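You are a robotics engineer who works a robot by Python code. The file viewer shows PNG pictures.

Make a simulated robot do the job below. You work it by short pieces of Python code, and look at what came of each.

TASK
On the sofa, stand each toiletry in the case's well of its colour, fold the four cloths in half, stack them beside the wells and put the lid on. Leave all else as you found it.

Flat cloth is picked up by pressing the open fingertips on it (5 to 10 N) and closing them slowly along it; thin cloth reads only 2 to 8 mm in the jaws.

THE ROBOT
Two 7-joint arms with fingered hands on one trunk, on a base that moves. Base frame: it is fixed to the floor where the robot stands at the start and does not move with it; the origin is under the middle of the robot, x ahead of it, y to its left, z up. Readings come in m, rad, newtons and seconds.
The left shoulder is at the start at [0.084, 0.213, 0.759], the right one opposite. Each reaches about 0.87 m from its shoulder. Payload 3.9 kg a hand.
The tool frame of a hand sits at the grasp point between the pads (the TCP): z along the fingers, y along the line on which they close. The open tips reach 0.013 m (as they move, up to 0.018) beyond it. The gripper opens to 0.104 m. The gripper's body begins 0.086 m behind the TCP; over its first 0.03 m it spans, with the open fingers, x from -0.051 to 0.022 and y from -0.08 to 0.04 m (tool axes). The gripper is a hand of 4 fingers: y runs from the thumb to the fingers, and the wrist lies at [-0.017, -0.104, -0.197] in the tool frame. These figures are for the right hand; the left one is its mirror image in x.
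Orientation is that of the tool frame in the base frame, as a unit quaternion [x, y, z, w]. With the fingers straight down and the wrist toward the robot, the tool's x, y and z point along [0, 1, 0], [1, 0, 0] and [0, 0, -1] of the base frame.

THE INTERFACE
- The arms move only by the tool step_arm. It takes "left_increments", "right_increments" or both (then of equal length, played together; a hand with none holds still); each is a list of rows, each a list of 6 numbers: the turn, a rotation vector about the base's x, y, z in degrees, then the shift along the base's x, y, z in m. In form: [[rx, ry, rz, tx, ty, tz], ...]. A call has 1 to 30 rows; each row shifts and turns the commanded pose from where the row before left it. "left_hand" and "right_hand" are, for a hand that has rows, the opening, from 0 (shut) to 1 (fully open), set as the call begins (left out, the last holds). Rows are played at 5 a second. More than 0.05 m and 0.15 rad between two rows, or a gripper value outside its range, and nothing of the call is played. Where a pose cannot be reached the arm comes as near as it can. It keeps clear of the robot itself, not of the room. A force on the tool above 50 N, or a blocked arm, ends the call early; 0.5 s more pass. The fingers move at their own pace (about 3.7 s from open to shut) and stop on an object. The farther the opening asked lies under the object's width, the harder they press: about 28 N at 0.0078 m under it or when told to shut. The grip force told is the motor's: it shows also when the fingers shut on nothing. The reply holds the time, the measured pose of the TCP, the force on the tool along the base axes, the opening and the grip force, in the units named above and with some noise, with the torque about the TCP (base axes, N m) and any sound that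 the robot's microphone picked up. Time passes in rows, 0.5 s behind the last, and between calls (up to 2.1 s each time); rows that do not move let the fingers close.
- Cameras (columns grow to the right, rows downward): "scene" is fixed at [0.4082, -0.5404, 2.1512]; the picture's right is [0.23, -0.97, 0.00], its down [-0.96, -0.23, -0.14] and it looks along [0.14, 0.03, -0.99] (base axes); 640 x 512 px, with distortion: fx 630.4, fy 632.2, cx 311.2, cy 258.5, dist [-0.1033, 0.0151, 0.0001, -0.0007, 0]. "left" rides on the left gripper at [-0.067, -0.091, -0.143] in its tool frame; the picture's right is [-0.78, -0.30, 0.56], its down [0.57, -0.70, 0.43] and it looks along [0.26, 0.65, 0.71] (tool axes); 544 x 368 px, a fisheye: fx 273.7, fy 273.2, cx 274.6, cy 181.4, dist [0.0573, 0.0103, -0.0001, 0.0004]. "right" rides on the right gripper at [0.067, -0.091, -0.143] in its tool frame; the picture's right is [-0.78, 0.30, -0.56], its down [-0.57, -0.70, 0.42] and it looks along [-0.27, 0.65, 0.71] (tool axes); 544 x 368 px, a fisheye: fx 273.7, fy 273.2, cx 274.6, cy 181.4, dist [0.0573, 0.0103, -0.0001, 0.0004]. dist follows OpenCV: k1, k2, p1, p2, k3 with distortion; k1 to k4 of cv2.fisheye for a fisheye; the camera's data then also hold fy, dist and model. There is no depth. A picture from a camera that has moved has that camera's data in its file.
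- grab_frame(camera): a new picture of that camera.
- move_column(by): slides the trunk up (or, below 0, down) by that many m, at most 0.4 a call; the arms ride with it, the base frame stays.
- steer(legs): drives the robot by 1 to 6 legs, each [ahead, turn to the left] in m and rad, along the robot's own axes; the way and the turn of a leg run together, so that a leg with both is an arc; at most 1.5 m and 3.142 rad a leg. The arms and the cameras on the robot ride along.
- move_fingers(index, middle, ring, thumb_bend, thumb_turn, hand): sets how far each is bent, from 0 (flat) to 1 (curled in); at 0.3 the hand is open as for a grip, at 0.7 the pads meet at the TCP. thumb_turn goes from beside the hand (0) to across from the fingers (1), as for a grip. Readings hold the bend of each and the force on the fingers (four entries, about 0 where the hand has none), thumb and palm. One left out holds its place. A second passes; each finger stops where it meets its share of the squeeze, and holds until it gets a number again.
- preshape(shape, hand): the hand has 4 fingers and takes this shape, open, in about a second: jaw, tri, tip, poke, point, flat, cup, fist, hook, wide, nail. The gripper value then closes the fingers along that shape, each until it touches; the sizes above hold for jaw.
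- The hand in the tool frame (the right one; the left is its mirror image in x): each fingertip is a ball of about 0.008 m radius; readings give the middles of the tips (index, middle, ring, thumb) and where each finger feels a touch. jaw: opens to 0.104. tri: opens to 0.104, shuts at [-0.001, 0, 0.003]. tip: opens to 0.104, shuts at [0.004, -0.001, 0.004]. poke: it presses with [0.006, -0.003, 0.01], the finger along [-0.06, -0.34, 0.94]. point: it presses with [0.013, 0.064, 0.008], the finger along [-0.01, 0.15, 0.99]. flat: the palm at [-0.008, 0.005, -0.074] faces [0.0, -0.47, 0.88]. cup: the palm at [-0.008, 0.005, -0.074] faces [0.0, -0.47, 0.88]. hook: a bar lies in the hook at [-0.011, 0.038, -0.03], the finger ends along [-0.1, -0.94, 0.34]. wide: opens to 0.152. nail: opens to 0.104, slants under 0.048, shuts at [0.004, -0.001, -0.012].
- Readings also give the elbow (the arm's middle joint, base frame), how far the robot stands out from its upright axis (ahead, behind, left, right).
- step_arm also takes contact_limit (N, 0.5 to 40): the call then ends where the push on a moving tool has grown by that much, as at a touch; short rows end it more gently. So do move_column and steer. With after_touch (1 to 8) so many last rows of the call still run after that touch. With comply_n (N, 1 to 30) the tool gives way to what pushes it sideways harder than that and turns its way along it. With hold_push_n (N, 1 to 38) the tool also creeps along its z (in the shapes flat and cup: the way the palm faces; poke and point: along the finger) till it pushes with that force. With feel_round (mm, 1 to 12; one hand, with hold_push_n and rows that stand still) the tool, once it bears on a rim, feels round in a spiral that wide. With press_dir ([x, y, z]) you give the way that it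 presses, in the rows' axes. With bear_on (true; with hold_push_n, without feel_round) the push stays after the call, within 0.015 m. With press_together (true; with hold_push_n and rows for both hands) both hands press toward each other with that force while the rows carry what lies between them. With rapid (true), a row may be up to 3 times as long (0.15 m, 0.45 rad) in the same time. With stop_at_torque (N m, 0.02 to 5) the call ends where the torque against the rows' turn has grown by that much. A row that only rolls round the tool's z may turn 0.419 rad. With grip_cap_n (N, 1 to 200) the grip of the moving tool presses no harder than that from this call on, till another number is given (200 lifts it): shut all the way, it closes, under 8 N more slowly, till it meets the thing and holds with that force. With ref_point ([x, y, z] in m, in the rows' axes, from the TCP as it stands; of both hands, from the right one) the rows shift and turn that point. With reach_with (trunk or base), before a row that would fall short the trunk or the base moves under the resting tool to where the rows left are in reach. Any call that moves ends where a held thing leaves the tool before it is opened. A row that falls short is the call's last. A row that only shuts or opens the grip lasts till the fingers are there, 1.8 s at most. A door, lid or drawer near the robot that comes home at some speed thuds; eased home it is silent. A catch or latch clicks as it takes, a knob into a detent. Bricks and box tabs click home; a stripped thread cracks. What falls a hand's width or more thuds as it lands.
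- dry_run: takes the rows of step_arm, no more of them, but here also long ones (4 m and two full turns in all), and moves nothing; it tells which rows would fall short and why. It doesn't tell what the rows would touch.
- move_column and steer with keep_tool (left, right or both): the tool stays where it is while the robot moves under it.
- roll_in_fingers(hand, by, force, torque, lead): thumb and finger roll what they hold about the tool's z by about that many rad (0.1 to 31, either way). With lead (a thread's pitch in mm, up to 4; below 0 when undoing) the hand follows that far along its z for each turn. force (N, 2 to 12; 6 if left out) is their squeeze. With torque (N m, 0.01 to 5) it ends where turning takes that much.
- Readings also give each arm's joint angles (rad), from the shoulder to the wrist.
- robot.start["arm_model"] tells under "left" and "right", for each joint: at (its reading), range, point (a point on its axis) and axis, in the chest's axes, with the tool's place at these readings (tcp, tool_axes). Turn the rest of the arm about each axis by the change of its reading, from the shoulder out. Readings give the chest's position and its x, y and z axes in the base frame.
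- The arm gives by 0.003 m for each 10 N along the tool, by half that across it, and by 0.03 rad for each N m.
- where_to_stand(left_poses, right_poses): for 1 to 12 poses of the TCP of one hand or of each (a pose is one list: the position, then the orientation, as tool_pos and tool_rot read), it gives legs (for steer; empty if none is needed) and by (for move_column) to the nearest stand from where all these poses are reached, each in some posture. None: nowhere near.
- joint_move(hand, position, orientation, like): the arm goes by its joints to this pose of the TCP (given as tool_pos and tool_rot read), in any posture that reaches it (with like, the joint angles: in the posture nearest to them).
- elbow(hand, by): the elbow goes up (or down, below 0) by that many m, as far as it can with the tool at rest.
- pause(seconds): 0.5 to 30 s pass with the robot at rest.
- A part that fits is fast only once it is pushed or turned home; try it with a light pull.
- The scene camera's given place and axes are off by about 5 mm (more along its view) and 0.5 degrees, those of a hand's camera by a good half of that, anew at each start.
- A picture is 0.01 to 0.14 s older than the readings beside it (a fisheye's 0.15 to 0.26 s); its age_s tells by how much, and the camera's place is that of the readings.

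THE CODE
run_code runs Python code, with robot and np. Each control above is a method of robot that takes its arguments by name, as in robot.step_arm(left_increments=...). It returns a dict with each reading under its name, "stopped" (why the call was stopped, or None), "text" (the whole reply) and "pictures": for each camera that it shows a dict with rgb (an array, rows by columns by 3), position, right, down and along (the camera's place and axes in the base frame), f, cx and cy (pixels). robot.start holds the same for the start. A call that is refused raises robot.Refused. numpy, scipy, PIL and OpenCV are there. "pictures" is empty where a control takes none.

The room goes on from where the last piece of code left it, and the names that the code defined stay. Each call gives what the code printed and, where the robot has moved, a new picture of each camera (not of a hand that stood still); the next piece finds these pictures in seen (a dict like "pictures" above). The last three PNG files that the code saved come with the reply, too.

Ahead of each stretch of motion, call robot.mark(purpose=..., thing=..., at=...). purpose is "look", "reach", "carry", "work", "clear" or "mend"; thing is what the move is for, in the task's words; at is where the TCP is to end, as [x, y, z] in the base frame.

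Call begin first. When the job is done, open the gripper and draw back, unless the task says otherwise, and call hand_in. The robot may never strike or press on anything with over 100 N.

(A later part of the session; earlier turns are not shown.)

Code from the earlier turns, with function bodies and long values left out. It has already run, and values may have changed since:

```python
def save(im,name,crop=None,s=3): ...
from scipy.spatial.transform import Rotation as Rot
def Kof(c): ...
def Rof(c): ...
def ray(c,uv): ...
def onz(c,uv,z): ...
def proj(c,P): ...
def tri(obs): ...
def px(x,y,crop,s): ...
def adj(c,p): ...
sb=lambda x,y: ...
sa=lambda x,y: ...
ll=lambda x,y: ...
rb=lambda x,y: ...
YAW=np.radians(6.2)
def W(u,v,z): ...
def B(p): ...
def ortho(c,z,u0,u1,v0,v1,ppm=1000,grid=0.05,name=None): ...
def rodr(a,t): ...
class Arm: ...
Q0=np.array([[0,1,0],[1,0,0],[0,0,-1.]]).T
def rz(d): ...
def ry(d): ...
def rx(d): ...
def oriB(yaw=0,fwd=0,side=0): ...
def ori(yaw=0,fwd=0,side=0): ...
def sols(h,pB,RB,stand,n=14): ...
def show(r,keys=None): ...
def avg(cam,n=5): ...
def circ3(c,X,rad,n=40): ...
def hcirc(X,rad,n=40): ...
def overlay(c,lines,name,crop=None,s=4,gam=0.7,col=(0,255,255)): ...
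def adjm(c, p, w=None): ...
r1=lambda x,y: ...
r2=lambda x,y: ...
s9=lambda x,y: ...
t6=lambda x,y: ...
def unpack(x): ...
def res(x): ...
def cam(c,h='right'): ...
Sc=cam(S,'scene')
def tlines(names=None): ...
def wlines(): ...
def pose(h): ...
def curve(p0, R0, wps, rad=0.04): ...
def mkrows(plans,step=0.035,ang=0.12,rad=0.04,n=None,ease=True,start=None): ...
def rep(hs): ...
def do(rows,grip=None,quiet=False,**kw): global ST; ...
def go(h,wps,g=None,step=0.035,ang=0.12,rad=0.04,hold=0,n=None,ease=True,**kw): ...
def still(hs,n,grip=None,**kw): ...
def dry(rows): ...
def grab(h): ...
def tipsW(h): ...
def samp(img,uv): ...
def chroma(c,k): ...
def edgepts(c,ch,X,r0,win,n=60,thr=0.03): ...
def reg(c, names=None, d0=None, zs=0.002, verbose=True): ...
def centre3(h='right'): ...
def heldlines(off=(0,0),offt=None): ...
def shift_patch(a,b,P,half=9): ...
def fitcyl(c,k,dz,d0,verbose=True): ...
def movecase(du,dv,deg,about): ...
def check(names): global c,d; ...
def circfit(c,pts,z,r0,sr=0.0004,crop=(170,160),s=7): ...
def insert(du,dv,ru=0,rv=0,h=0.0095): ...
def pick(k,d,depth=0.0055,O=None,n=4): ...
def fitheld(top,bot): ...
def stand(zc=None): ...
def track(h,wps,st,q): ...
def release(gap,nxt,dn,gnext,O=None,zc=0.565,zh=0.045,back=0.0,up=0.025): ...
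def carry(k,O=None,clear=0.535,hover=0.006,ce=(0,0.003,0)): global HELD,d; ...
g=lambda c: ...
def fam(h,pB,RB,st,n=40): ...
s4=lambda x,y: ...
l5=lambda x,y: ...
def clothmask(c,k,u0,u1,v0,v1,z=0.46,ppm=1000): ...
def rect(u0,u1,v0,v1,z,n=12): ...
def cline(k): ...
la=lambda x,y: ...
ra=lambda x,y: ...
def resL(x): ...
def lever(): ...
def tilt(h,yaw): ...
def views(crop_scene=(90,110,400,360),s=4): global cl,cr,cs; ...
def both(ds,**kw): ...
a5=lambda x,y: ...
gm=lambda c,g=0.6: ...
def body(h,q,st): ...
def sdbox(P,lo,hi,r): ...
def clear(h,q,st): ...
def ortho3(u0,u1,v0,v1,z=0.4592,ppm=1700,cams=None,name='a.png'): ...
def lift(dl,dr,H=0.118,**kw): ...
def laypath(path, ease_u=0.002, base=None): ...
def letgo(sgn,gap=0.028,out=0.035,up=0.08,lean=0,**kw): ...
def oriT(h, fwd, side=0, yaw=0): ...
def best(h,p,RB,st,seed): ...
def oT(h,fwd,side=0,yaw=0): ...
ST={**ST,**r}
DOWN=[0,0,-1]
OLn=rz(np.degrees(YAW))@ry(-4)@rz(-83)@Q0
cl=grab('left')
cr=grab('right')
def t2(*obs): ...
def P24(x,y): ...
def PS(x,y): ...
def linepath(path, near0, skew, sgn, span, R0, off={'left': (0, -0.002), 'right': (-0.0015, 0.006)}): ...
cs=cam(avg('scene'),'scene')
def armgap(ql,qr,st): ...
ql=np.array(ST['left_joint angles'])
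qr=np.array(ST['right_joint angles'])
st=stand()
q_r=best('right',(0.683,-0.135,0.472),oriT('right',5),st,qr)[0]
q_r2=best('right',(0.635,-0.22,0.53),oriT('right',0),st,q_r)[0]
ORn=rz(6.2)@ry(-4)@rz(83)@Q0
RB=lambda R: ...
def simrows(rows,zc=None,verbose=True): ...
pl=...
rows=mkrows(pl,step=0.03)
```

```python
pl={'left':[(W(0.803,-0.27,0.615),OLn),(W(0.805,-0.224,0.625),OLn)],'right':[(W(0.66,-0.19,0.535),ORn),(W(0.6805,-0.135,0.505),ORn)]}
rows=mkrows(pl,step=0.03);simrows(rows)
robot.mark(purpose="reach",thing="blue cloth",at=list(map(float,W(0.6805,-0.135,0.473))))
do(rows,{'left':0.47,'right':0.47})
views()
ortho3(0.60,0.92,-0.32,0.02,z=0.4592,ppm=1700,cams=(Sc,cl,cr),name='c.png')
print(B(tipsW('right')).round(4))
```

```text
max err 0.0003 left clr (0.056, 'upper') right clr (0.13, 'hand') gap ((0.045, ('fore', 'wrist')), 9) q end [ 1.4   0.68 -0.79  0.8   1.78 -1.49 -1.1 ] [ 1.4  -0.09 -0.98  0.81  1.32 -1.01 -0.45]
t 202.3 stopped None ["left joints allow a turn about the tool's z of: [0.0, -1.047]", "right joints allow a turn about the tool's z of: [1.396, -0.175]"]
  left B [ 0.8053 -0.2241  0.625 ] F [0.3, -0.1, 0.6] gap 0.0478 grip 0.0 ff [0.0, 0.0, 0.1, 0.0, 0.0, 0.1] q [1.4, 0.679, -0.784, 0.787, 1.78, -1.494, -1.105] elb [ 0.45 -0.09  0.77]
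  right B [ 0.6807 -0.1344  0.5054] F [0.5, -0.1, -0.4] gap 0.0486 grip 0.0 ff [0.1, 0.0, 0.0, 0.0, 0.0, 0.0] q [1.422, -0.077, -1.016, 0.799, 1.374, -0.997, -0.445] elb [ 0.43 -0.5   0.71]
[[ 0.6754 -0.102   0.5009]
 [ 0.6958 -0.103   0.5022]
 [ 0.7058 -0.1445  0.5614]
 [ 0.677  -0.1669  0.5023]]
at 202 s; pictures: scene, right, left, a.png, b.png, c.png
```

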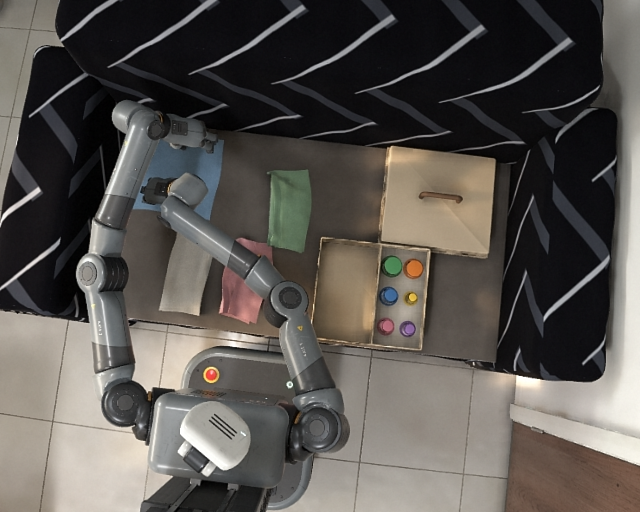

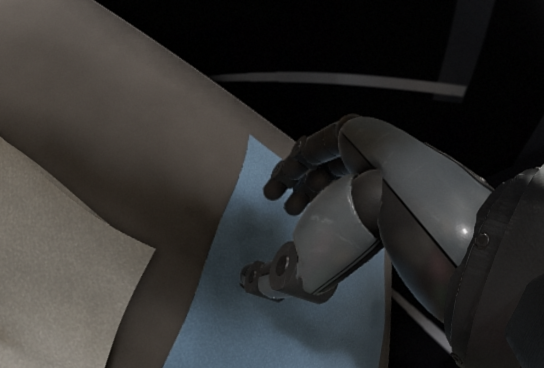

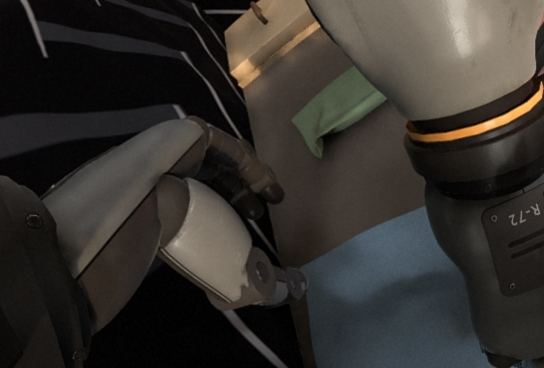

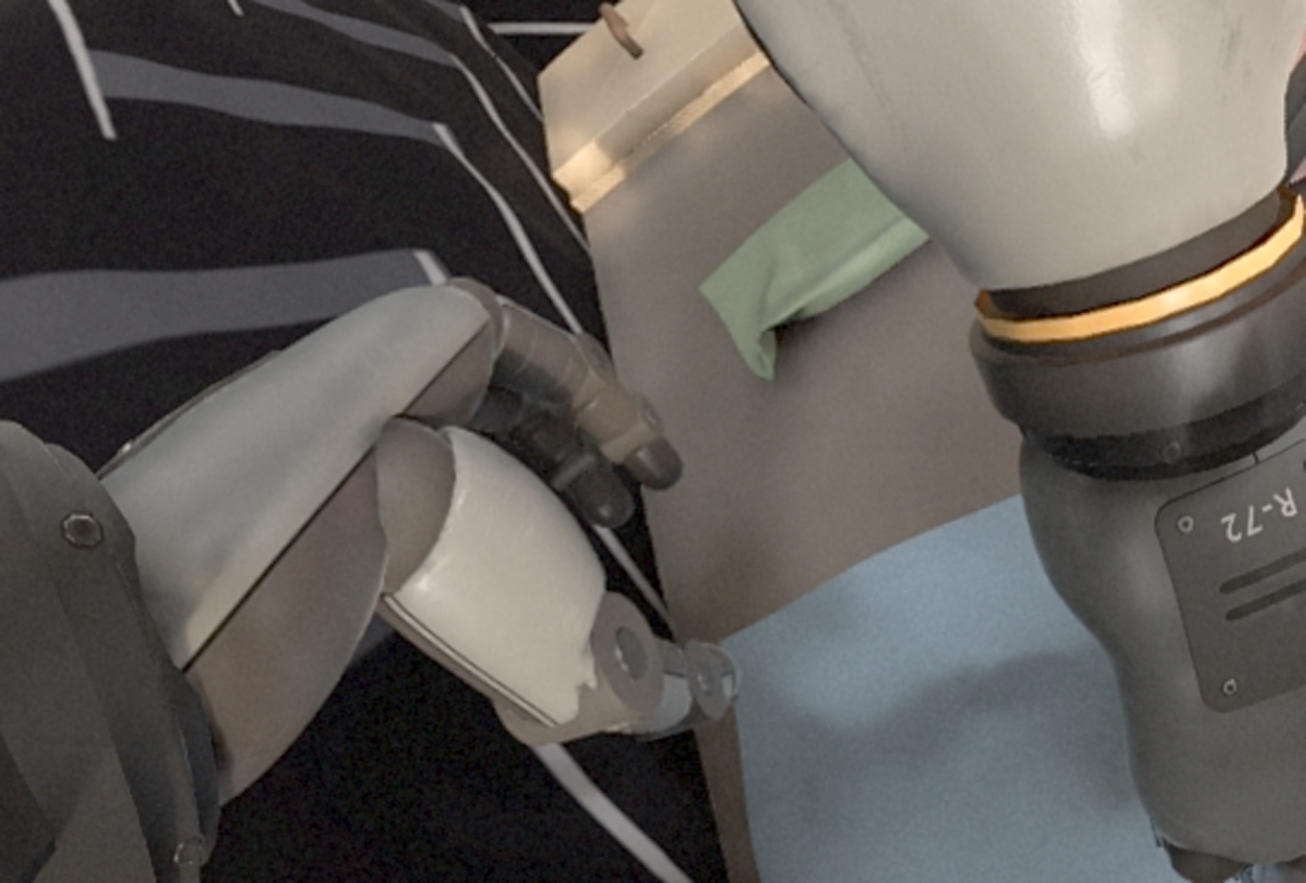

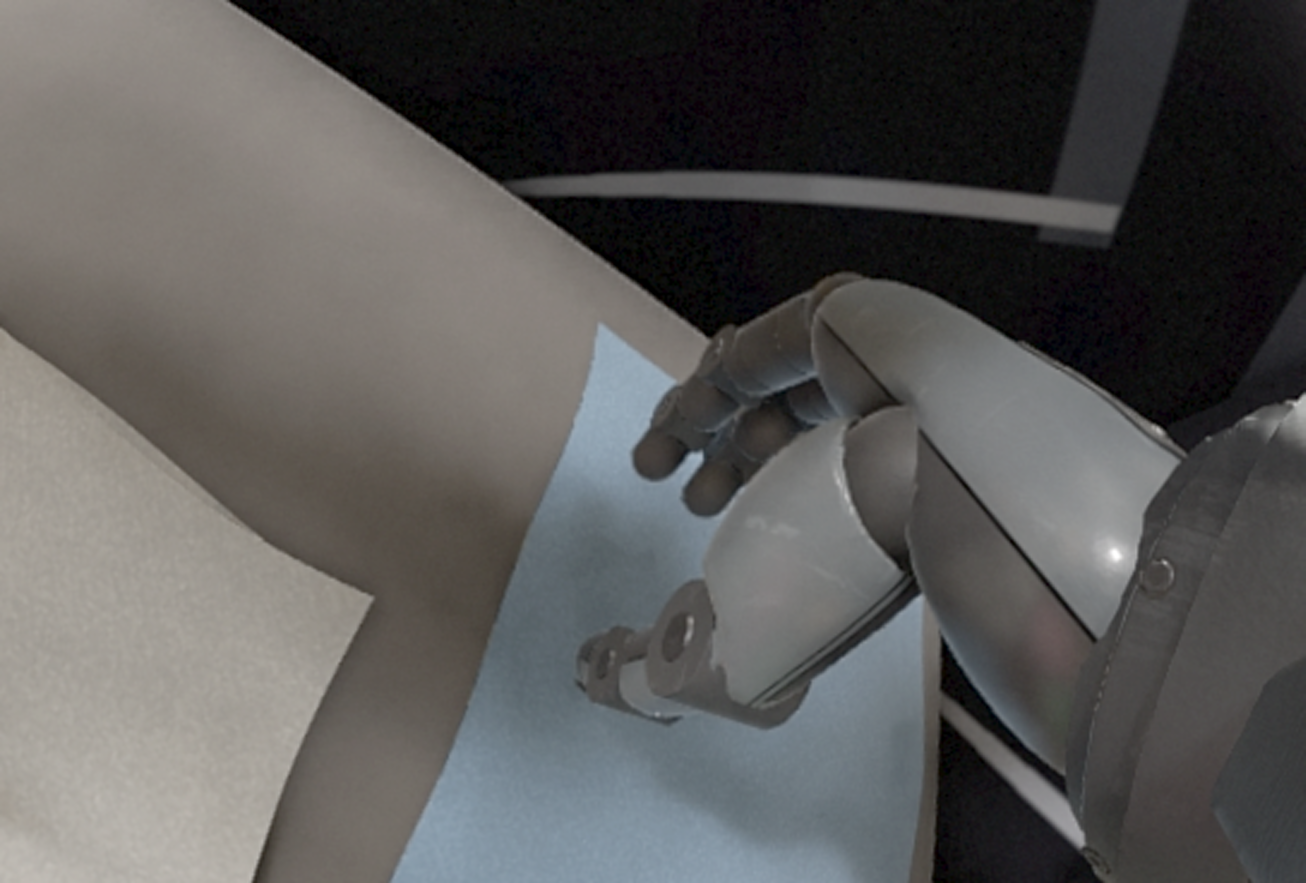

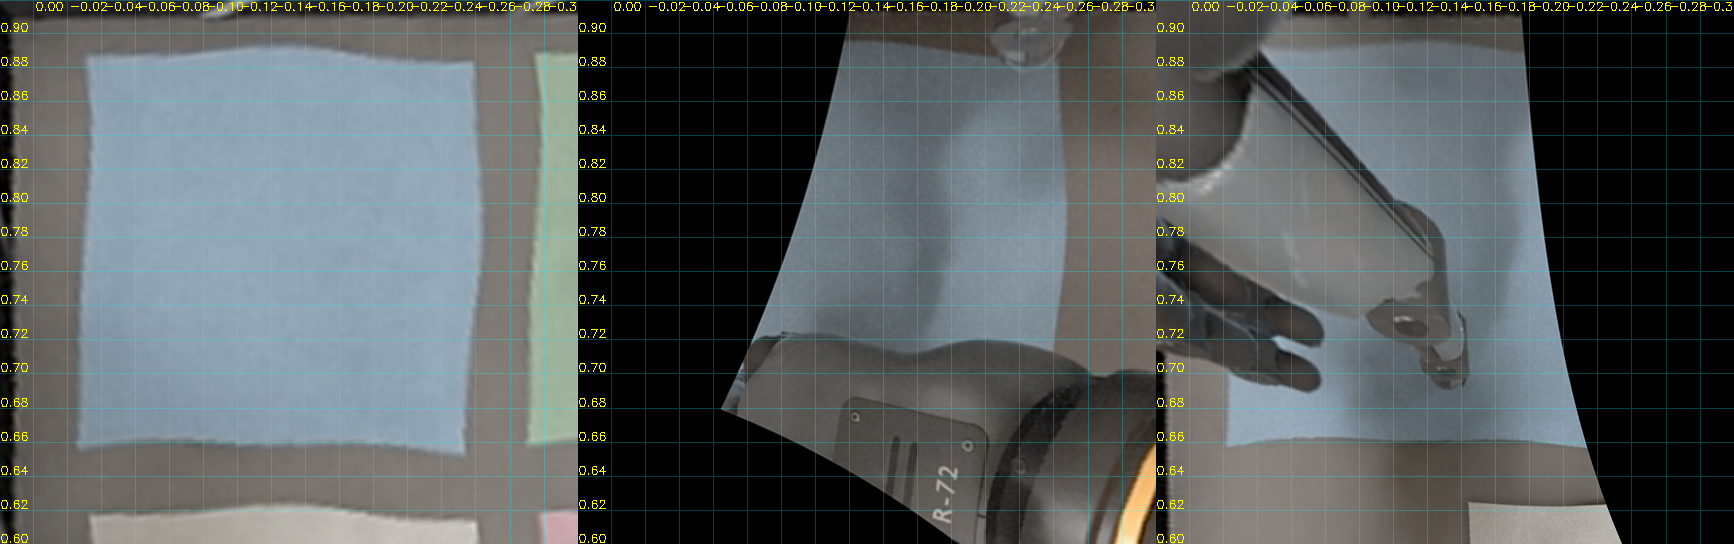

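```python
go('right',[(W(0.686,-0.137,0.49),ORn),(W(0.686,-0.137,0.476),ORn)],step=0.012,rad=0.01)
still(['right'],5,hold_push_n=6,press_dir=DOWN);lever();print(ST.get('right_touch'))
print(B(tipsW('right')).round(4))
cr=grab('right');overlay(cr,[],'a.png',None,2.4,0.6)
```

```text
t 203.4 stopped None ["right joints allow a turn about the tool's z of: [1.396, 0.0]"]
  right B [ 0.6859 -0.1372  0.476 ] F [0.4, 0.4, -0.2] gap 0.0486 grip 0.1 ff [0.0, 0.0, 0.0, 0.0, 0.0, 0.0] q [1.449, -0.093, -1.138, 0.712, 1.515, -0.908, -0.506] elb [ 0.43 -0.49  0.71]
t 204.8 stopped None ["right joints allow a turn about the tool's z of: [1.396, 0.0]"]
  right B [ 0.6863 -0.1368  0.4728] F [-0.3, -0.2, 8.2] gap 0.0486 grip 0.0 ff [0.0, 0.0, 0.0, 0.1, 0.0, 0.0] q [1.445, -0.106, -1.134, 0.689, 1.515, -0.902, -0.522] elb [ 0.43 -0.49  0.71]
lever v,u,Fz {'left': (0.092, 0.077, 0.3), 'right': (-0.018, -0.011, 8.2)}
[[0.0057, 0.014, 0.0036], [-0.0079, 0.0126, 0.0036], None, [0.0003, -0.0136, 0.0025]]
[[ 0.6811 -0.1044  0.4684]
 [ 0.7014 -0.1054  0.4697]
 [ 0.7112 -0.1471  0.5288]
 [ 0.6827 -0.1693  0.4696]]
at 205 s; pictures: scene, right, a.png
```

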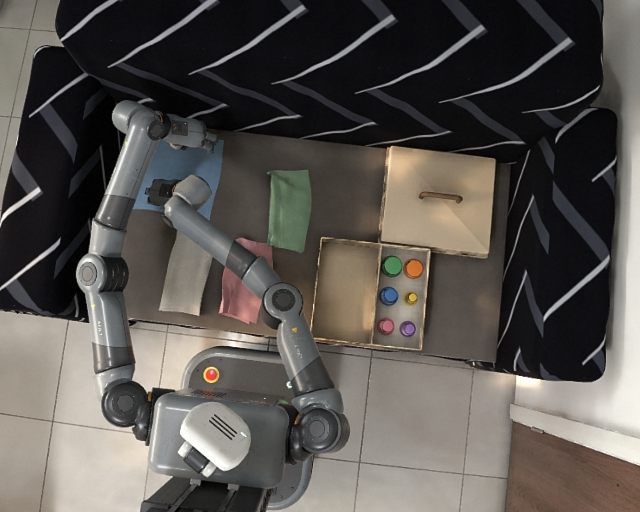

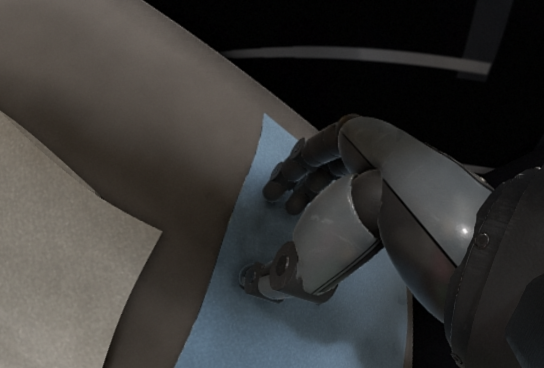

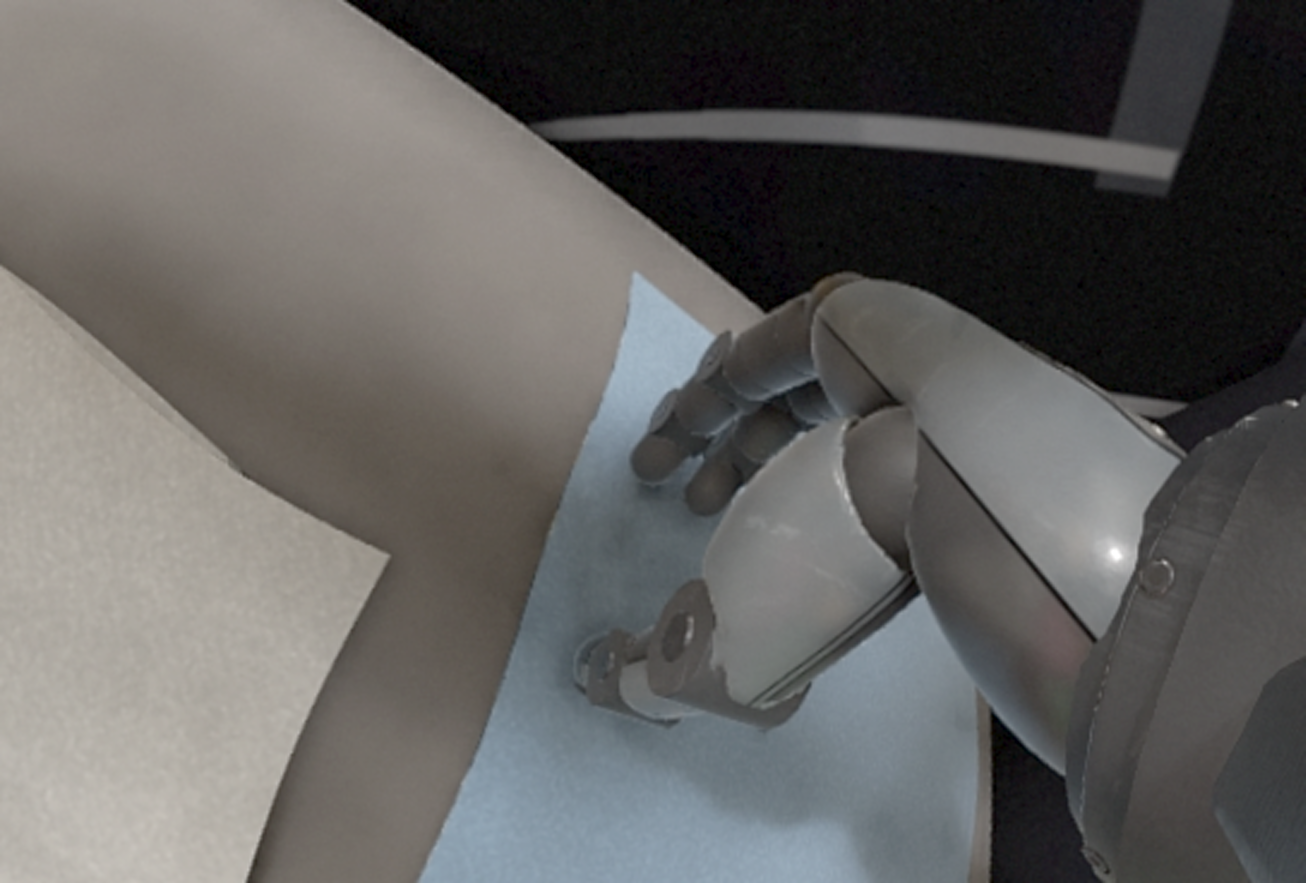

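```python
still(['right'],10,{'right':0},hold_push_n=6,grip_cap_n=13,press_dir=DOWN);lever()
print(B(tipsW('right')).round(4))
views()
```

```text
t 209.2 stopped None ["right joints allow a turn about the tool's z of: [1.396, 0.0]"]
  right B [ 0.6868 -0.1365  0.4731] F [0.6, 0.9, 6.0] gap 0.0 grip 12.6 ff [0.1, 0.1, 0.0, 0.0, 0.0, 0.0] q [1.445, -0.106, -1.133, 0.689, 1.511, -0.902, -0.522] elb [ 0.43 -0.49  0.71]
lever v,u,Fz {'left': (0.147, -0.027, 0.7), 'right': (-0.006, -0.006, 6.0)}
[[ 0.6801 -0.1355  0.4677]
 [ 0.6977 -0.1389  0.4712]
 [ 0.7123 -0.1448  0.5403]
 [ 0.6855 -0.1503  0.4696]]
at 209 s; pictures: scene, right, a.png, b.png, c.png
```

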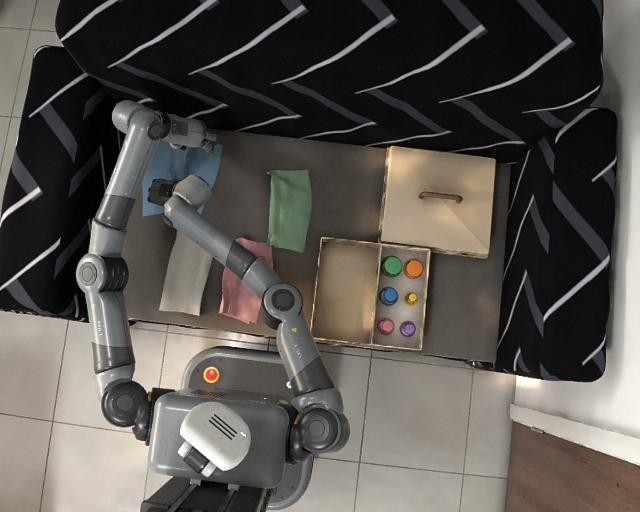

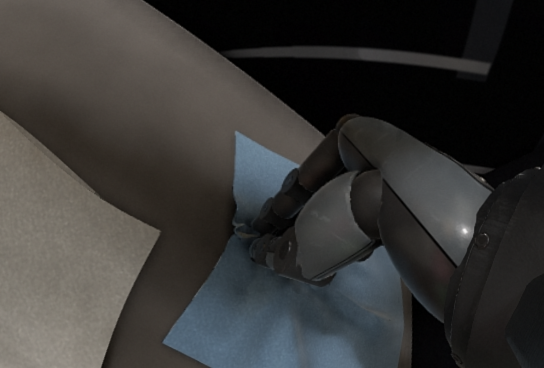

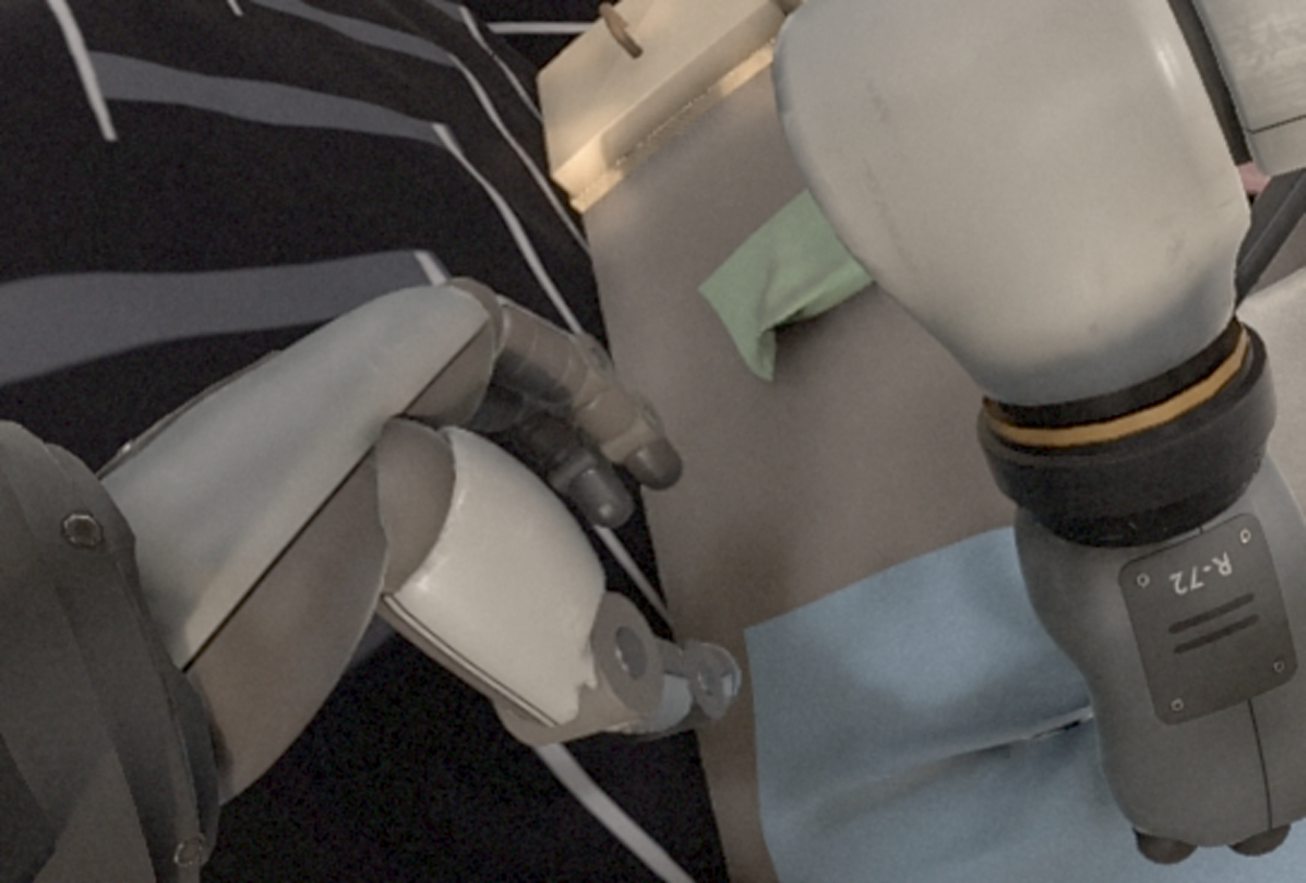

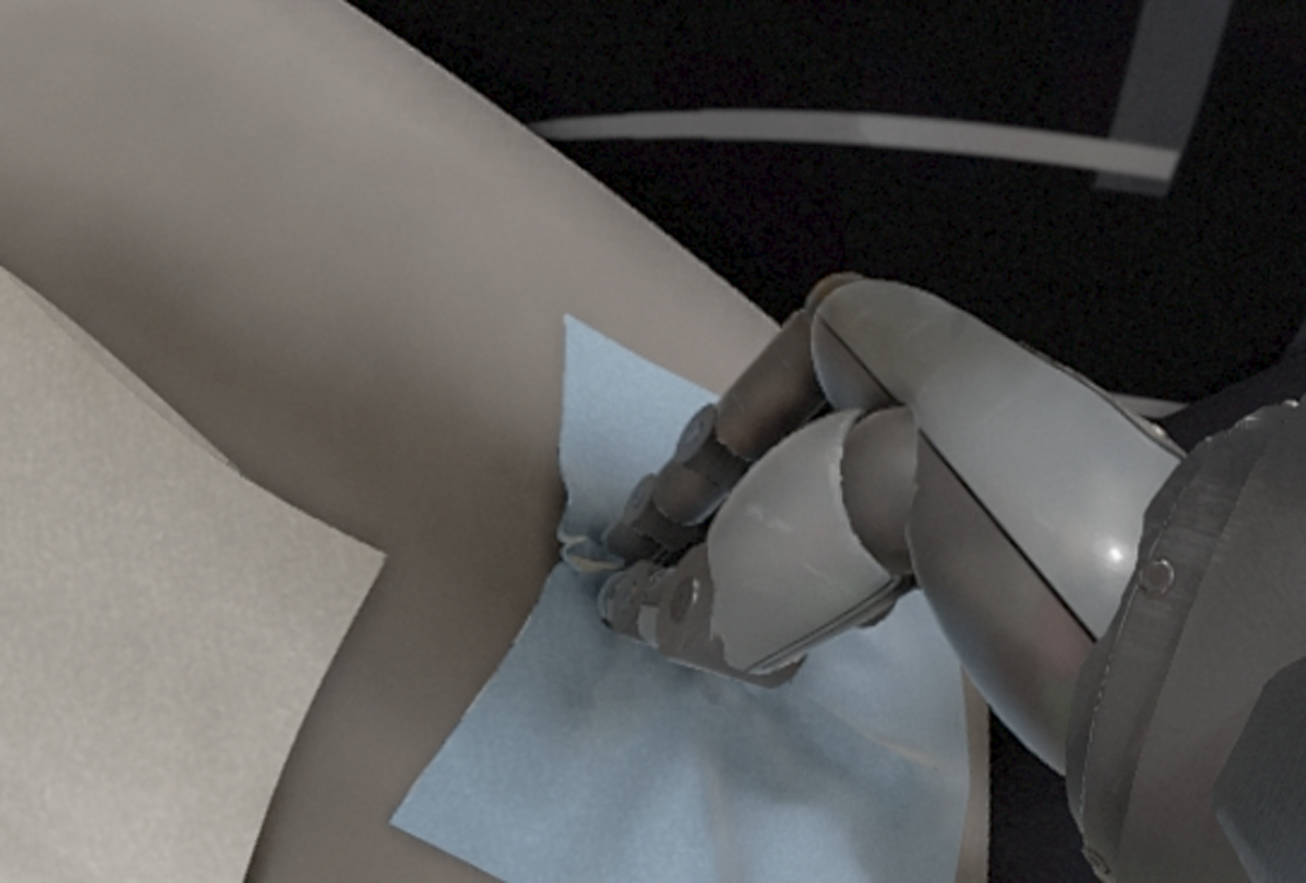

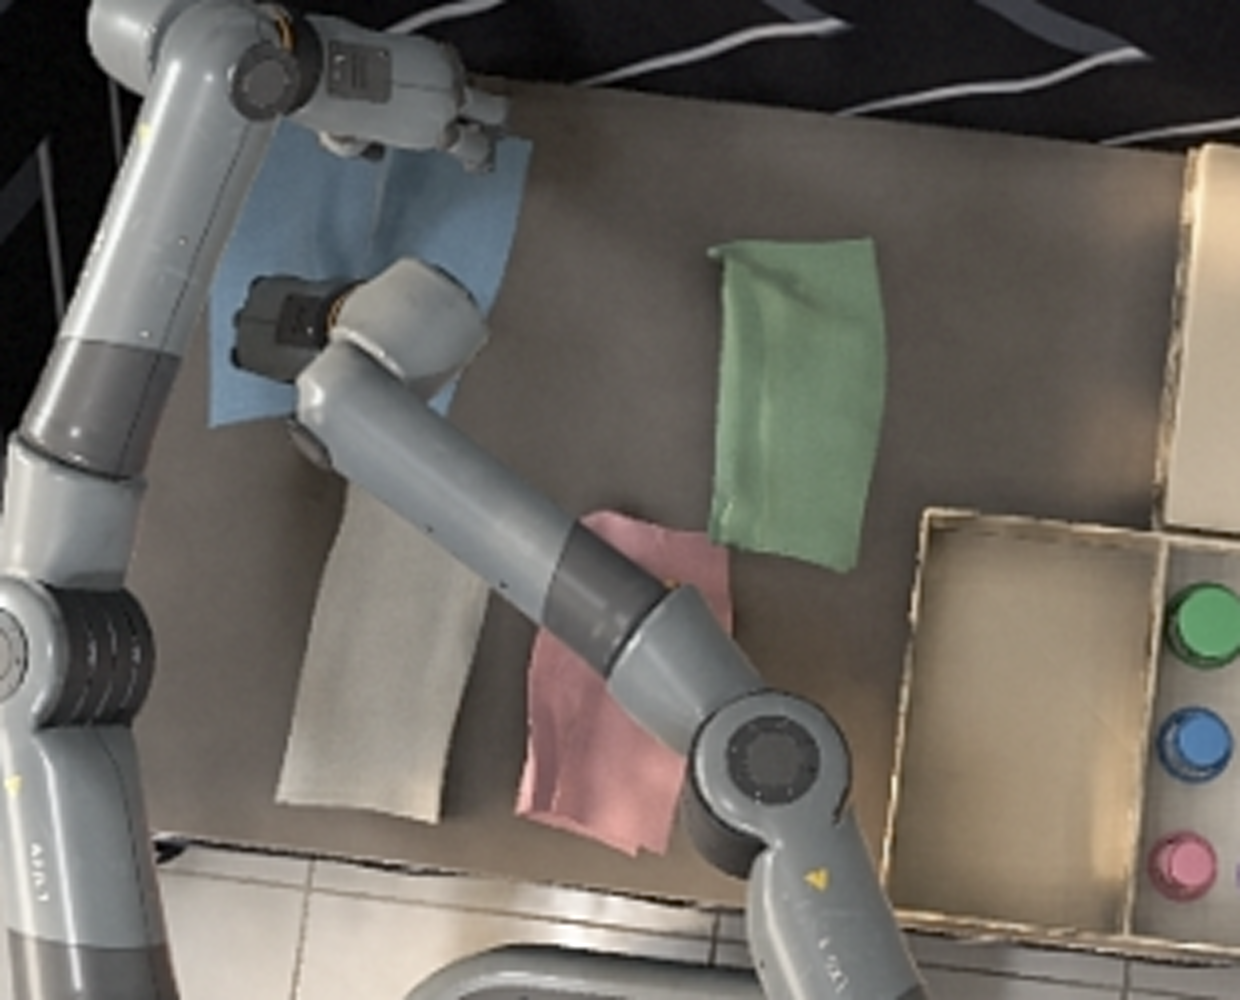

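```python
ql=np.array(ST['left_joint angles']);qr=np.array(ST['right_joint angles'])
for zc in(0.75,):
  st=stand(zc)
  for v in(-0.145,-0.16,-0.18,-0.2):
    for sk in(0,8,15):
      for u in(0.805,0.815):
        q,e,el=best('left',(u,v,0.477),rz(sk)@ry(-4)@rz(-83)@Q0,st,ql)
        o={}
        for n,P,rr in body('left',q,st): o[n]=round(float((sdbox(P,(0.335,0.018,-1),(2,0.2,0.755),0.035)-rr).min()),3)
        print(zc,v,sk,u,round(float(np.ravel(e)[0]),4),round(q[3],2),el.round(2),o)
cs=cam(avg('scene'),'scene')
st=stand();L=[]
for n,P,rr in body('left',ql,st):
    for p,r in zip(P[::2],rr[::2]): L.append(np.array([W(p[0]+r*np.cos(t),p[1]+r*np.sin(t),p[2]) for t in np.linspace(0,2*np.pi,24)]))
L.append(np.array([W(u,0.018,0.755) for u in np.linspace(0.335,0.95,10)]));L.append(np.array([W(u,0.018,0.67) for u in np.linspace(0.335,0.95,10)]))
overlay(cs,L,'a.png',(40,70,300,380),3.5,0.55)
```

```text
0.75 -0.145 0 0.805 0.0022 0.36 [ 0.45 -0.12  0.72] {'upper': 0.087, 'fore': 0.071, 'wrist': 0.017, 'hand': 0.018, 'cam': 0.05}
0.75 -0.145 0 0.815 0.0103 0.42 [ 0.45 -0.11  0.72] {'upper': 0.08, 'fore': 0.074, 'wrist': 0.019, 'hand': 0.02, 'cam': 0.052}
0.75 -0.145 8 0.805 0.0002 0.74 [ 0.43 -0.06  0.7 ] {'upper': 0.031, 'fore': 0.031, 'wrist': 0.019, 'hand': 0.02, 'cam': 0.063}
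0.75 -0.145 8 0.815 0.0002 0.53 [ 0.44 -0.09  0.72] {'upper': 0.061, 'fore': 0.061, 'wrist': 0.019, 'hand': 0.02, 'cam': 0.063}
0.75 -0.145 15 0.805 0.0 0.91 [ 0.42 -0.04  0.7 ] {'upper': 0.008, 'fore': 0.008, 'wrist': 0.023, 'hand': 0.023, 'cam': 0.076}
0.75 -0.145 15 0.815 0.0001 0.79 [ 0.43 -0.06  0.7 ] {'upper': 0.026, 'fore': 0.026, 'wrist': 0.023, 'hand': 0.023, 'cam': 0.076}
0.75 -0.16 0 0.805 0.0003 0.45 [ 0.45 -0.11  0.72] {'upper': 0.079, 'fore': 0.079, 'wrist': 0.031, 'hand': 0.032, 'cam': 0.064}
0.75 -0.16 0 0.815 0.0075 0.36 [ 0.45 -0.13  0.72] {'upper': 0.094, 'fore': 0.088, 'wrist': 0.033, 'hand': 0.034, 'cam': 0.066}
0.75 -0.16 8 0.805 0.0001 0.79 [ 0.43 -0.06  0.7 ] {'upper': 0.031, 'fore': 0.031, 'wrist': 0.034, 'hand': 0.035, 'cam': 0.078}
0.75 -0.16 8 0.815 0.0001 0.62 [ 0.44 -0.09  0.71] {'upper': 0.056, 'fore': 0.056, 'wrist': 0.034, 'hand': 0.035, 'cam': 0.078}
0.75 -0.16 15 0.805 0.0 0.95 [ 0.42 -0.04  0.7 ] {'upper': 0.01, 'fore': 0.01, 'wrist': 0.038, 'hand': 0.038, 'cam': 0.091}
0.75 -0.16 15 0.815 0.0001 0.83 [ 0.43 -0.06  0.7 ] {'upper': 0.026, 'fore': 0.026, 'wrist': 0.038, 'hand': 0.038, 'cam': 0.091}
0.75 -0.18 0 0.805 0.0002 0.59 [ 0.45 -0.1   0.71] {'upper': 0.068, 'fore': 0.068, 'wrist': 0.051, 'hand': 0.052, 'cam': 0.084}
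0.75 -0.18 0 0.815 0.0045 0.36 [ 0.46 -0.13  0.72] {'upper': 0.103, 'fore': 0.103, 'wrist': 0.052, 'hand': 0.053, 'cam': 0.085}
0.75 -0.18 8 0.805 0.0001 0.84 [ 0.43 -0.06  0.7 ] {'upper': 0.032, 'fore': 0.032, 'wrist': 0.054, 'hand': 0.055, 'cam': 0.098}
0.75 -0.18 8 0.815 0.0002 0.7 [ 0.44 -0.09  0.71] {'upper': 0.053, 'fore': 0.053, 'wrist': 0.054, 'hand': 0.055, 'cam': 0.098}
0.75 -0.18 15 0.805 0.0003 0.99 [ 0.42 -0.04  0.69] {'upper': 0.012, 'fore': 0.012, 'wrist': 0.058, 'hand': 0.059, 'cam': 0.111}
0.75 -0.18 15 0.815 0.0 0.88 [ 0.43 -0.06  0.7 ] {'upper': 0.028, 'fore': 0.028, 'wrist': 0.058, 'hand': 0.058, 'cam': 0.111}
0.75 -0.2 0 0.805 0.0002 0.66 [ 0.44 -0.1   0.71] {'upper': 0.066, 'fore': 0.066, 'wrist': 0.071, 'hand': 0.072, 'cam': 0.104}
0.75 -0.2 0 0.815 0.002 0.36 [ 0.46 -0.14  0.72] {'upper': 0.111, 'fore': 0.111, 'wrist': 0.072, 'hand': 0.073, 'cam': 0.104}
0.75 -0.2 8 0.805 0.0 0.88 [ 0.43 -0.07  0.7 ] {'upper': 0.035, 'fore': 0.035, 'wrist': 0.074, 'hand': 0.075, 'cam': 0.118}
0.75 -0.2 8 0.815 0.0001 0.75 [ 0.44 -0.09  0.7 ] {'upper': 0.055, 'fore': 0.055, 'wrist': 0.074, 'hand': 0.075, 'cam': 0.118}
0.75 -0.2 15 0.805 0.0002 1.02 [ 0.42 -0.05  0.69] {'upper': 0.017, 'fore': 0.017, 'wrist': 0.078, 'hand': 0.078, 'cam': 0.131}
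0.75 -0.2 15 0.815 0.0 0.92 [ 0.43 -0.06  0.7 ] {'upper': 0.032, 'fore': 0.032, 'wrist': 0.078, 'hand': 0.078, 'cam': 0.131}
at 209 s; pictures: a.png
```

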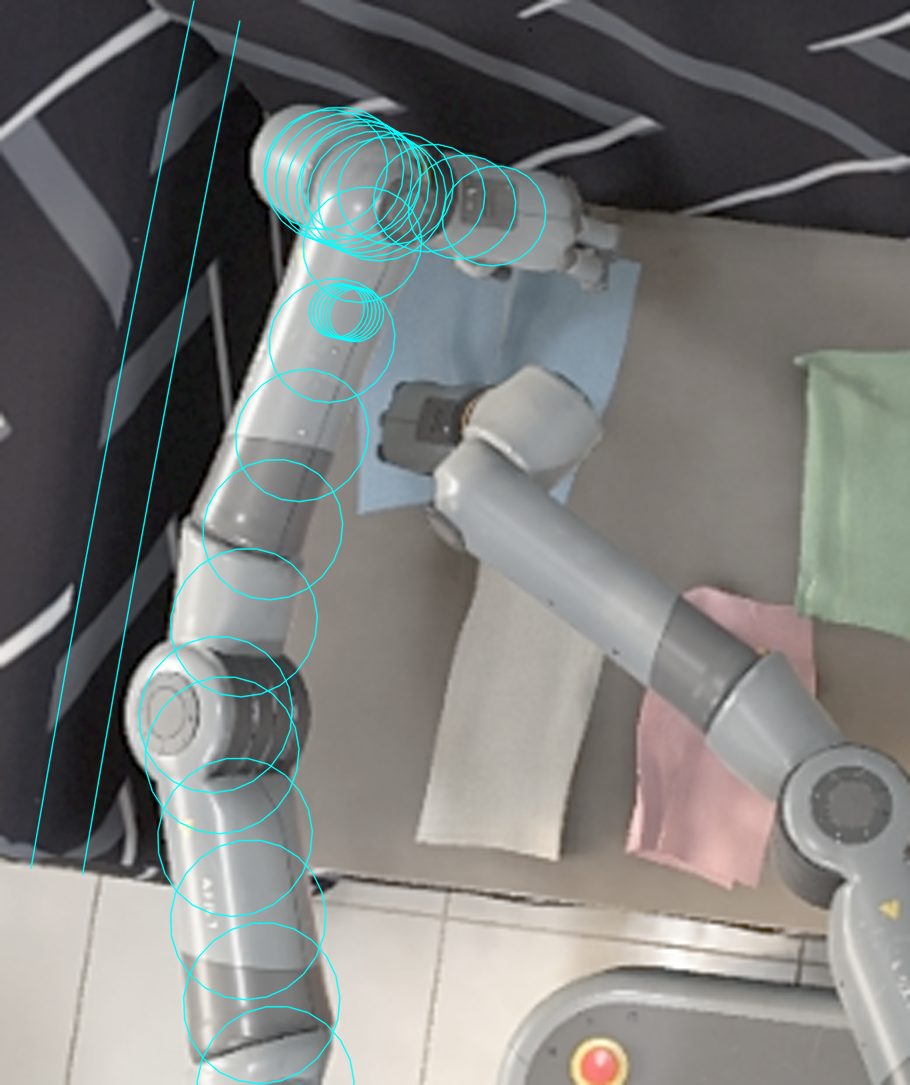

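```python
p0,R0_=pose('right')
wps=[(W(0.687,-0.139,0.484),R0_),(W(0.686,-0.175,0.503),rz(9)@R0_),(W(0.678,-0.215,0.527),rz(18)@R0_),(W(0.652,-0.243,0.546),rz(22)@R0_)]
rows=mkrows({'right':wps},step=0.011,ang=0.06,rad=0.02);print(len(rows['right']));simrows(rows);dry(rows)
robot.mark(purpose="work",thing="blue cloth",at=list(map(float,wps[-1][0])))
do({'right':rows['right'][:4]})
print(B(tipsW('right')).round(4))
views()
```

```text
14
max err 0.0003 left clr (0.066, 'upper') right clr (0.132, 'hand') gap ((0.06, ('hand', 'hand')), 4) q end [ 1.4   0.68 -0.78  0.79  1.78 -1.49 -1.1 ] [ 1.34  0.33 -1.01  1.28  1.68 -1.2  -0.76]
every row is in reach
right fingertips at the last pose, as now bent (base frame): [[0.667, -0.174, 0.538], [0.685, -0.169, 0.54], [0.699, -0.168, 0.61], [0.679, -0.185, 0.539]]
t 210.4 stopped None ["right joints allow a turn about the tool's z of: [1.92, -0.175]"]
  right B [ 0.6854 -0.1646  0.4937] F [0.2, 0.5, -0.7] gap 0.0 grip 13.1 ff [0.1, 0.1, 0.1, 0.0, 0.0, 0.0] q [1.45, 0.045, -1.164, 0.871, 1.621, -0.955, -0.597] elb [ 0.45 -0.53  0.72]
[[ 0.6787 -0.1643  0.4883]
 [ 0.6966 -0.1658  0.4918]
 [ 0.7116 -0.1702  0.5609]
 [ 0.6857 -0.1785  0.4902]]
at 210 s; pictures: scene, right, a.png, b.png, c.png
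```

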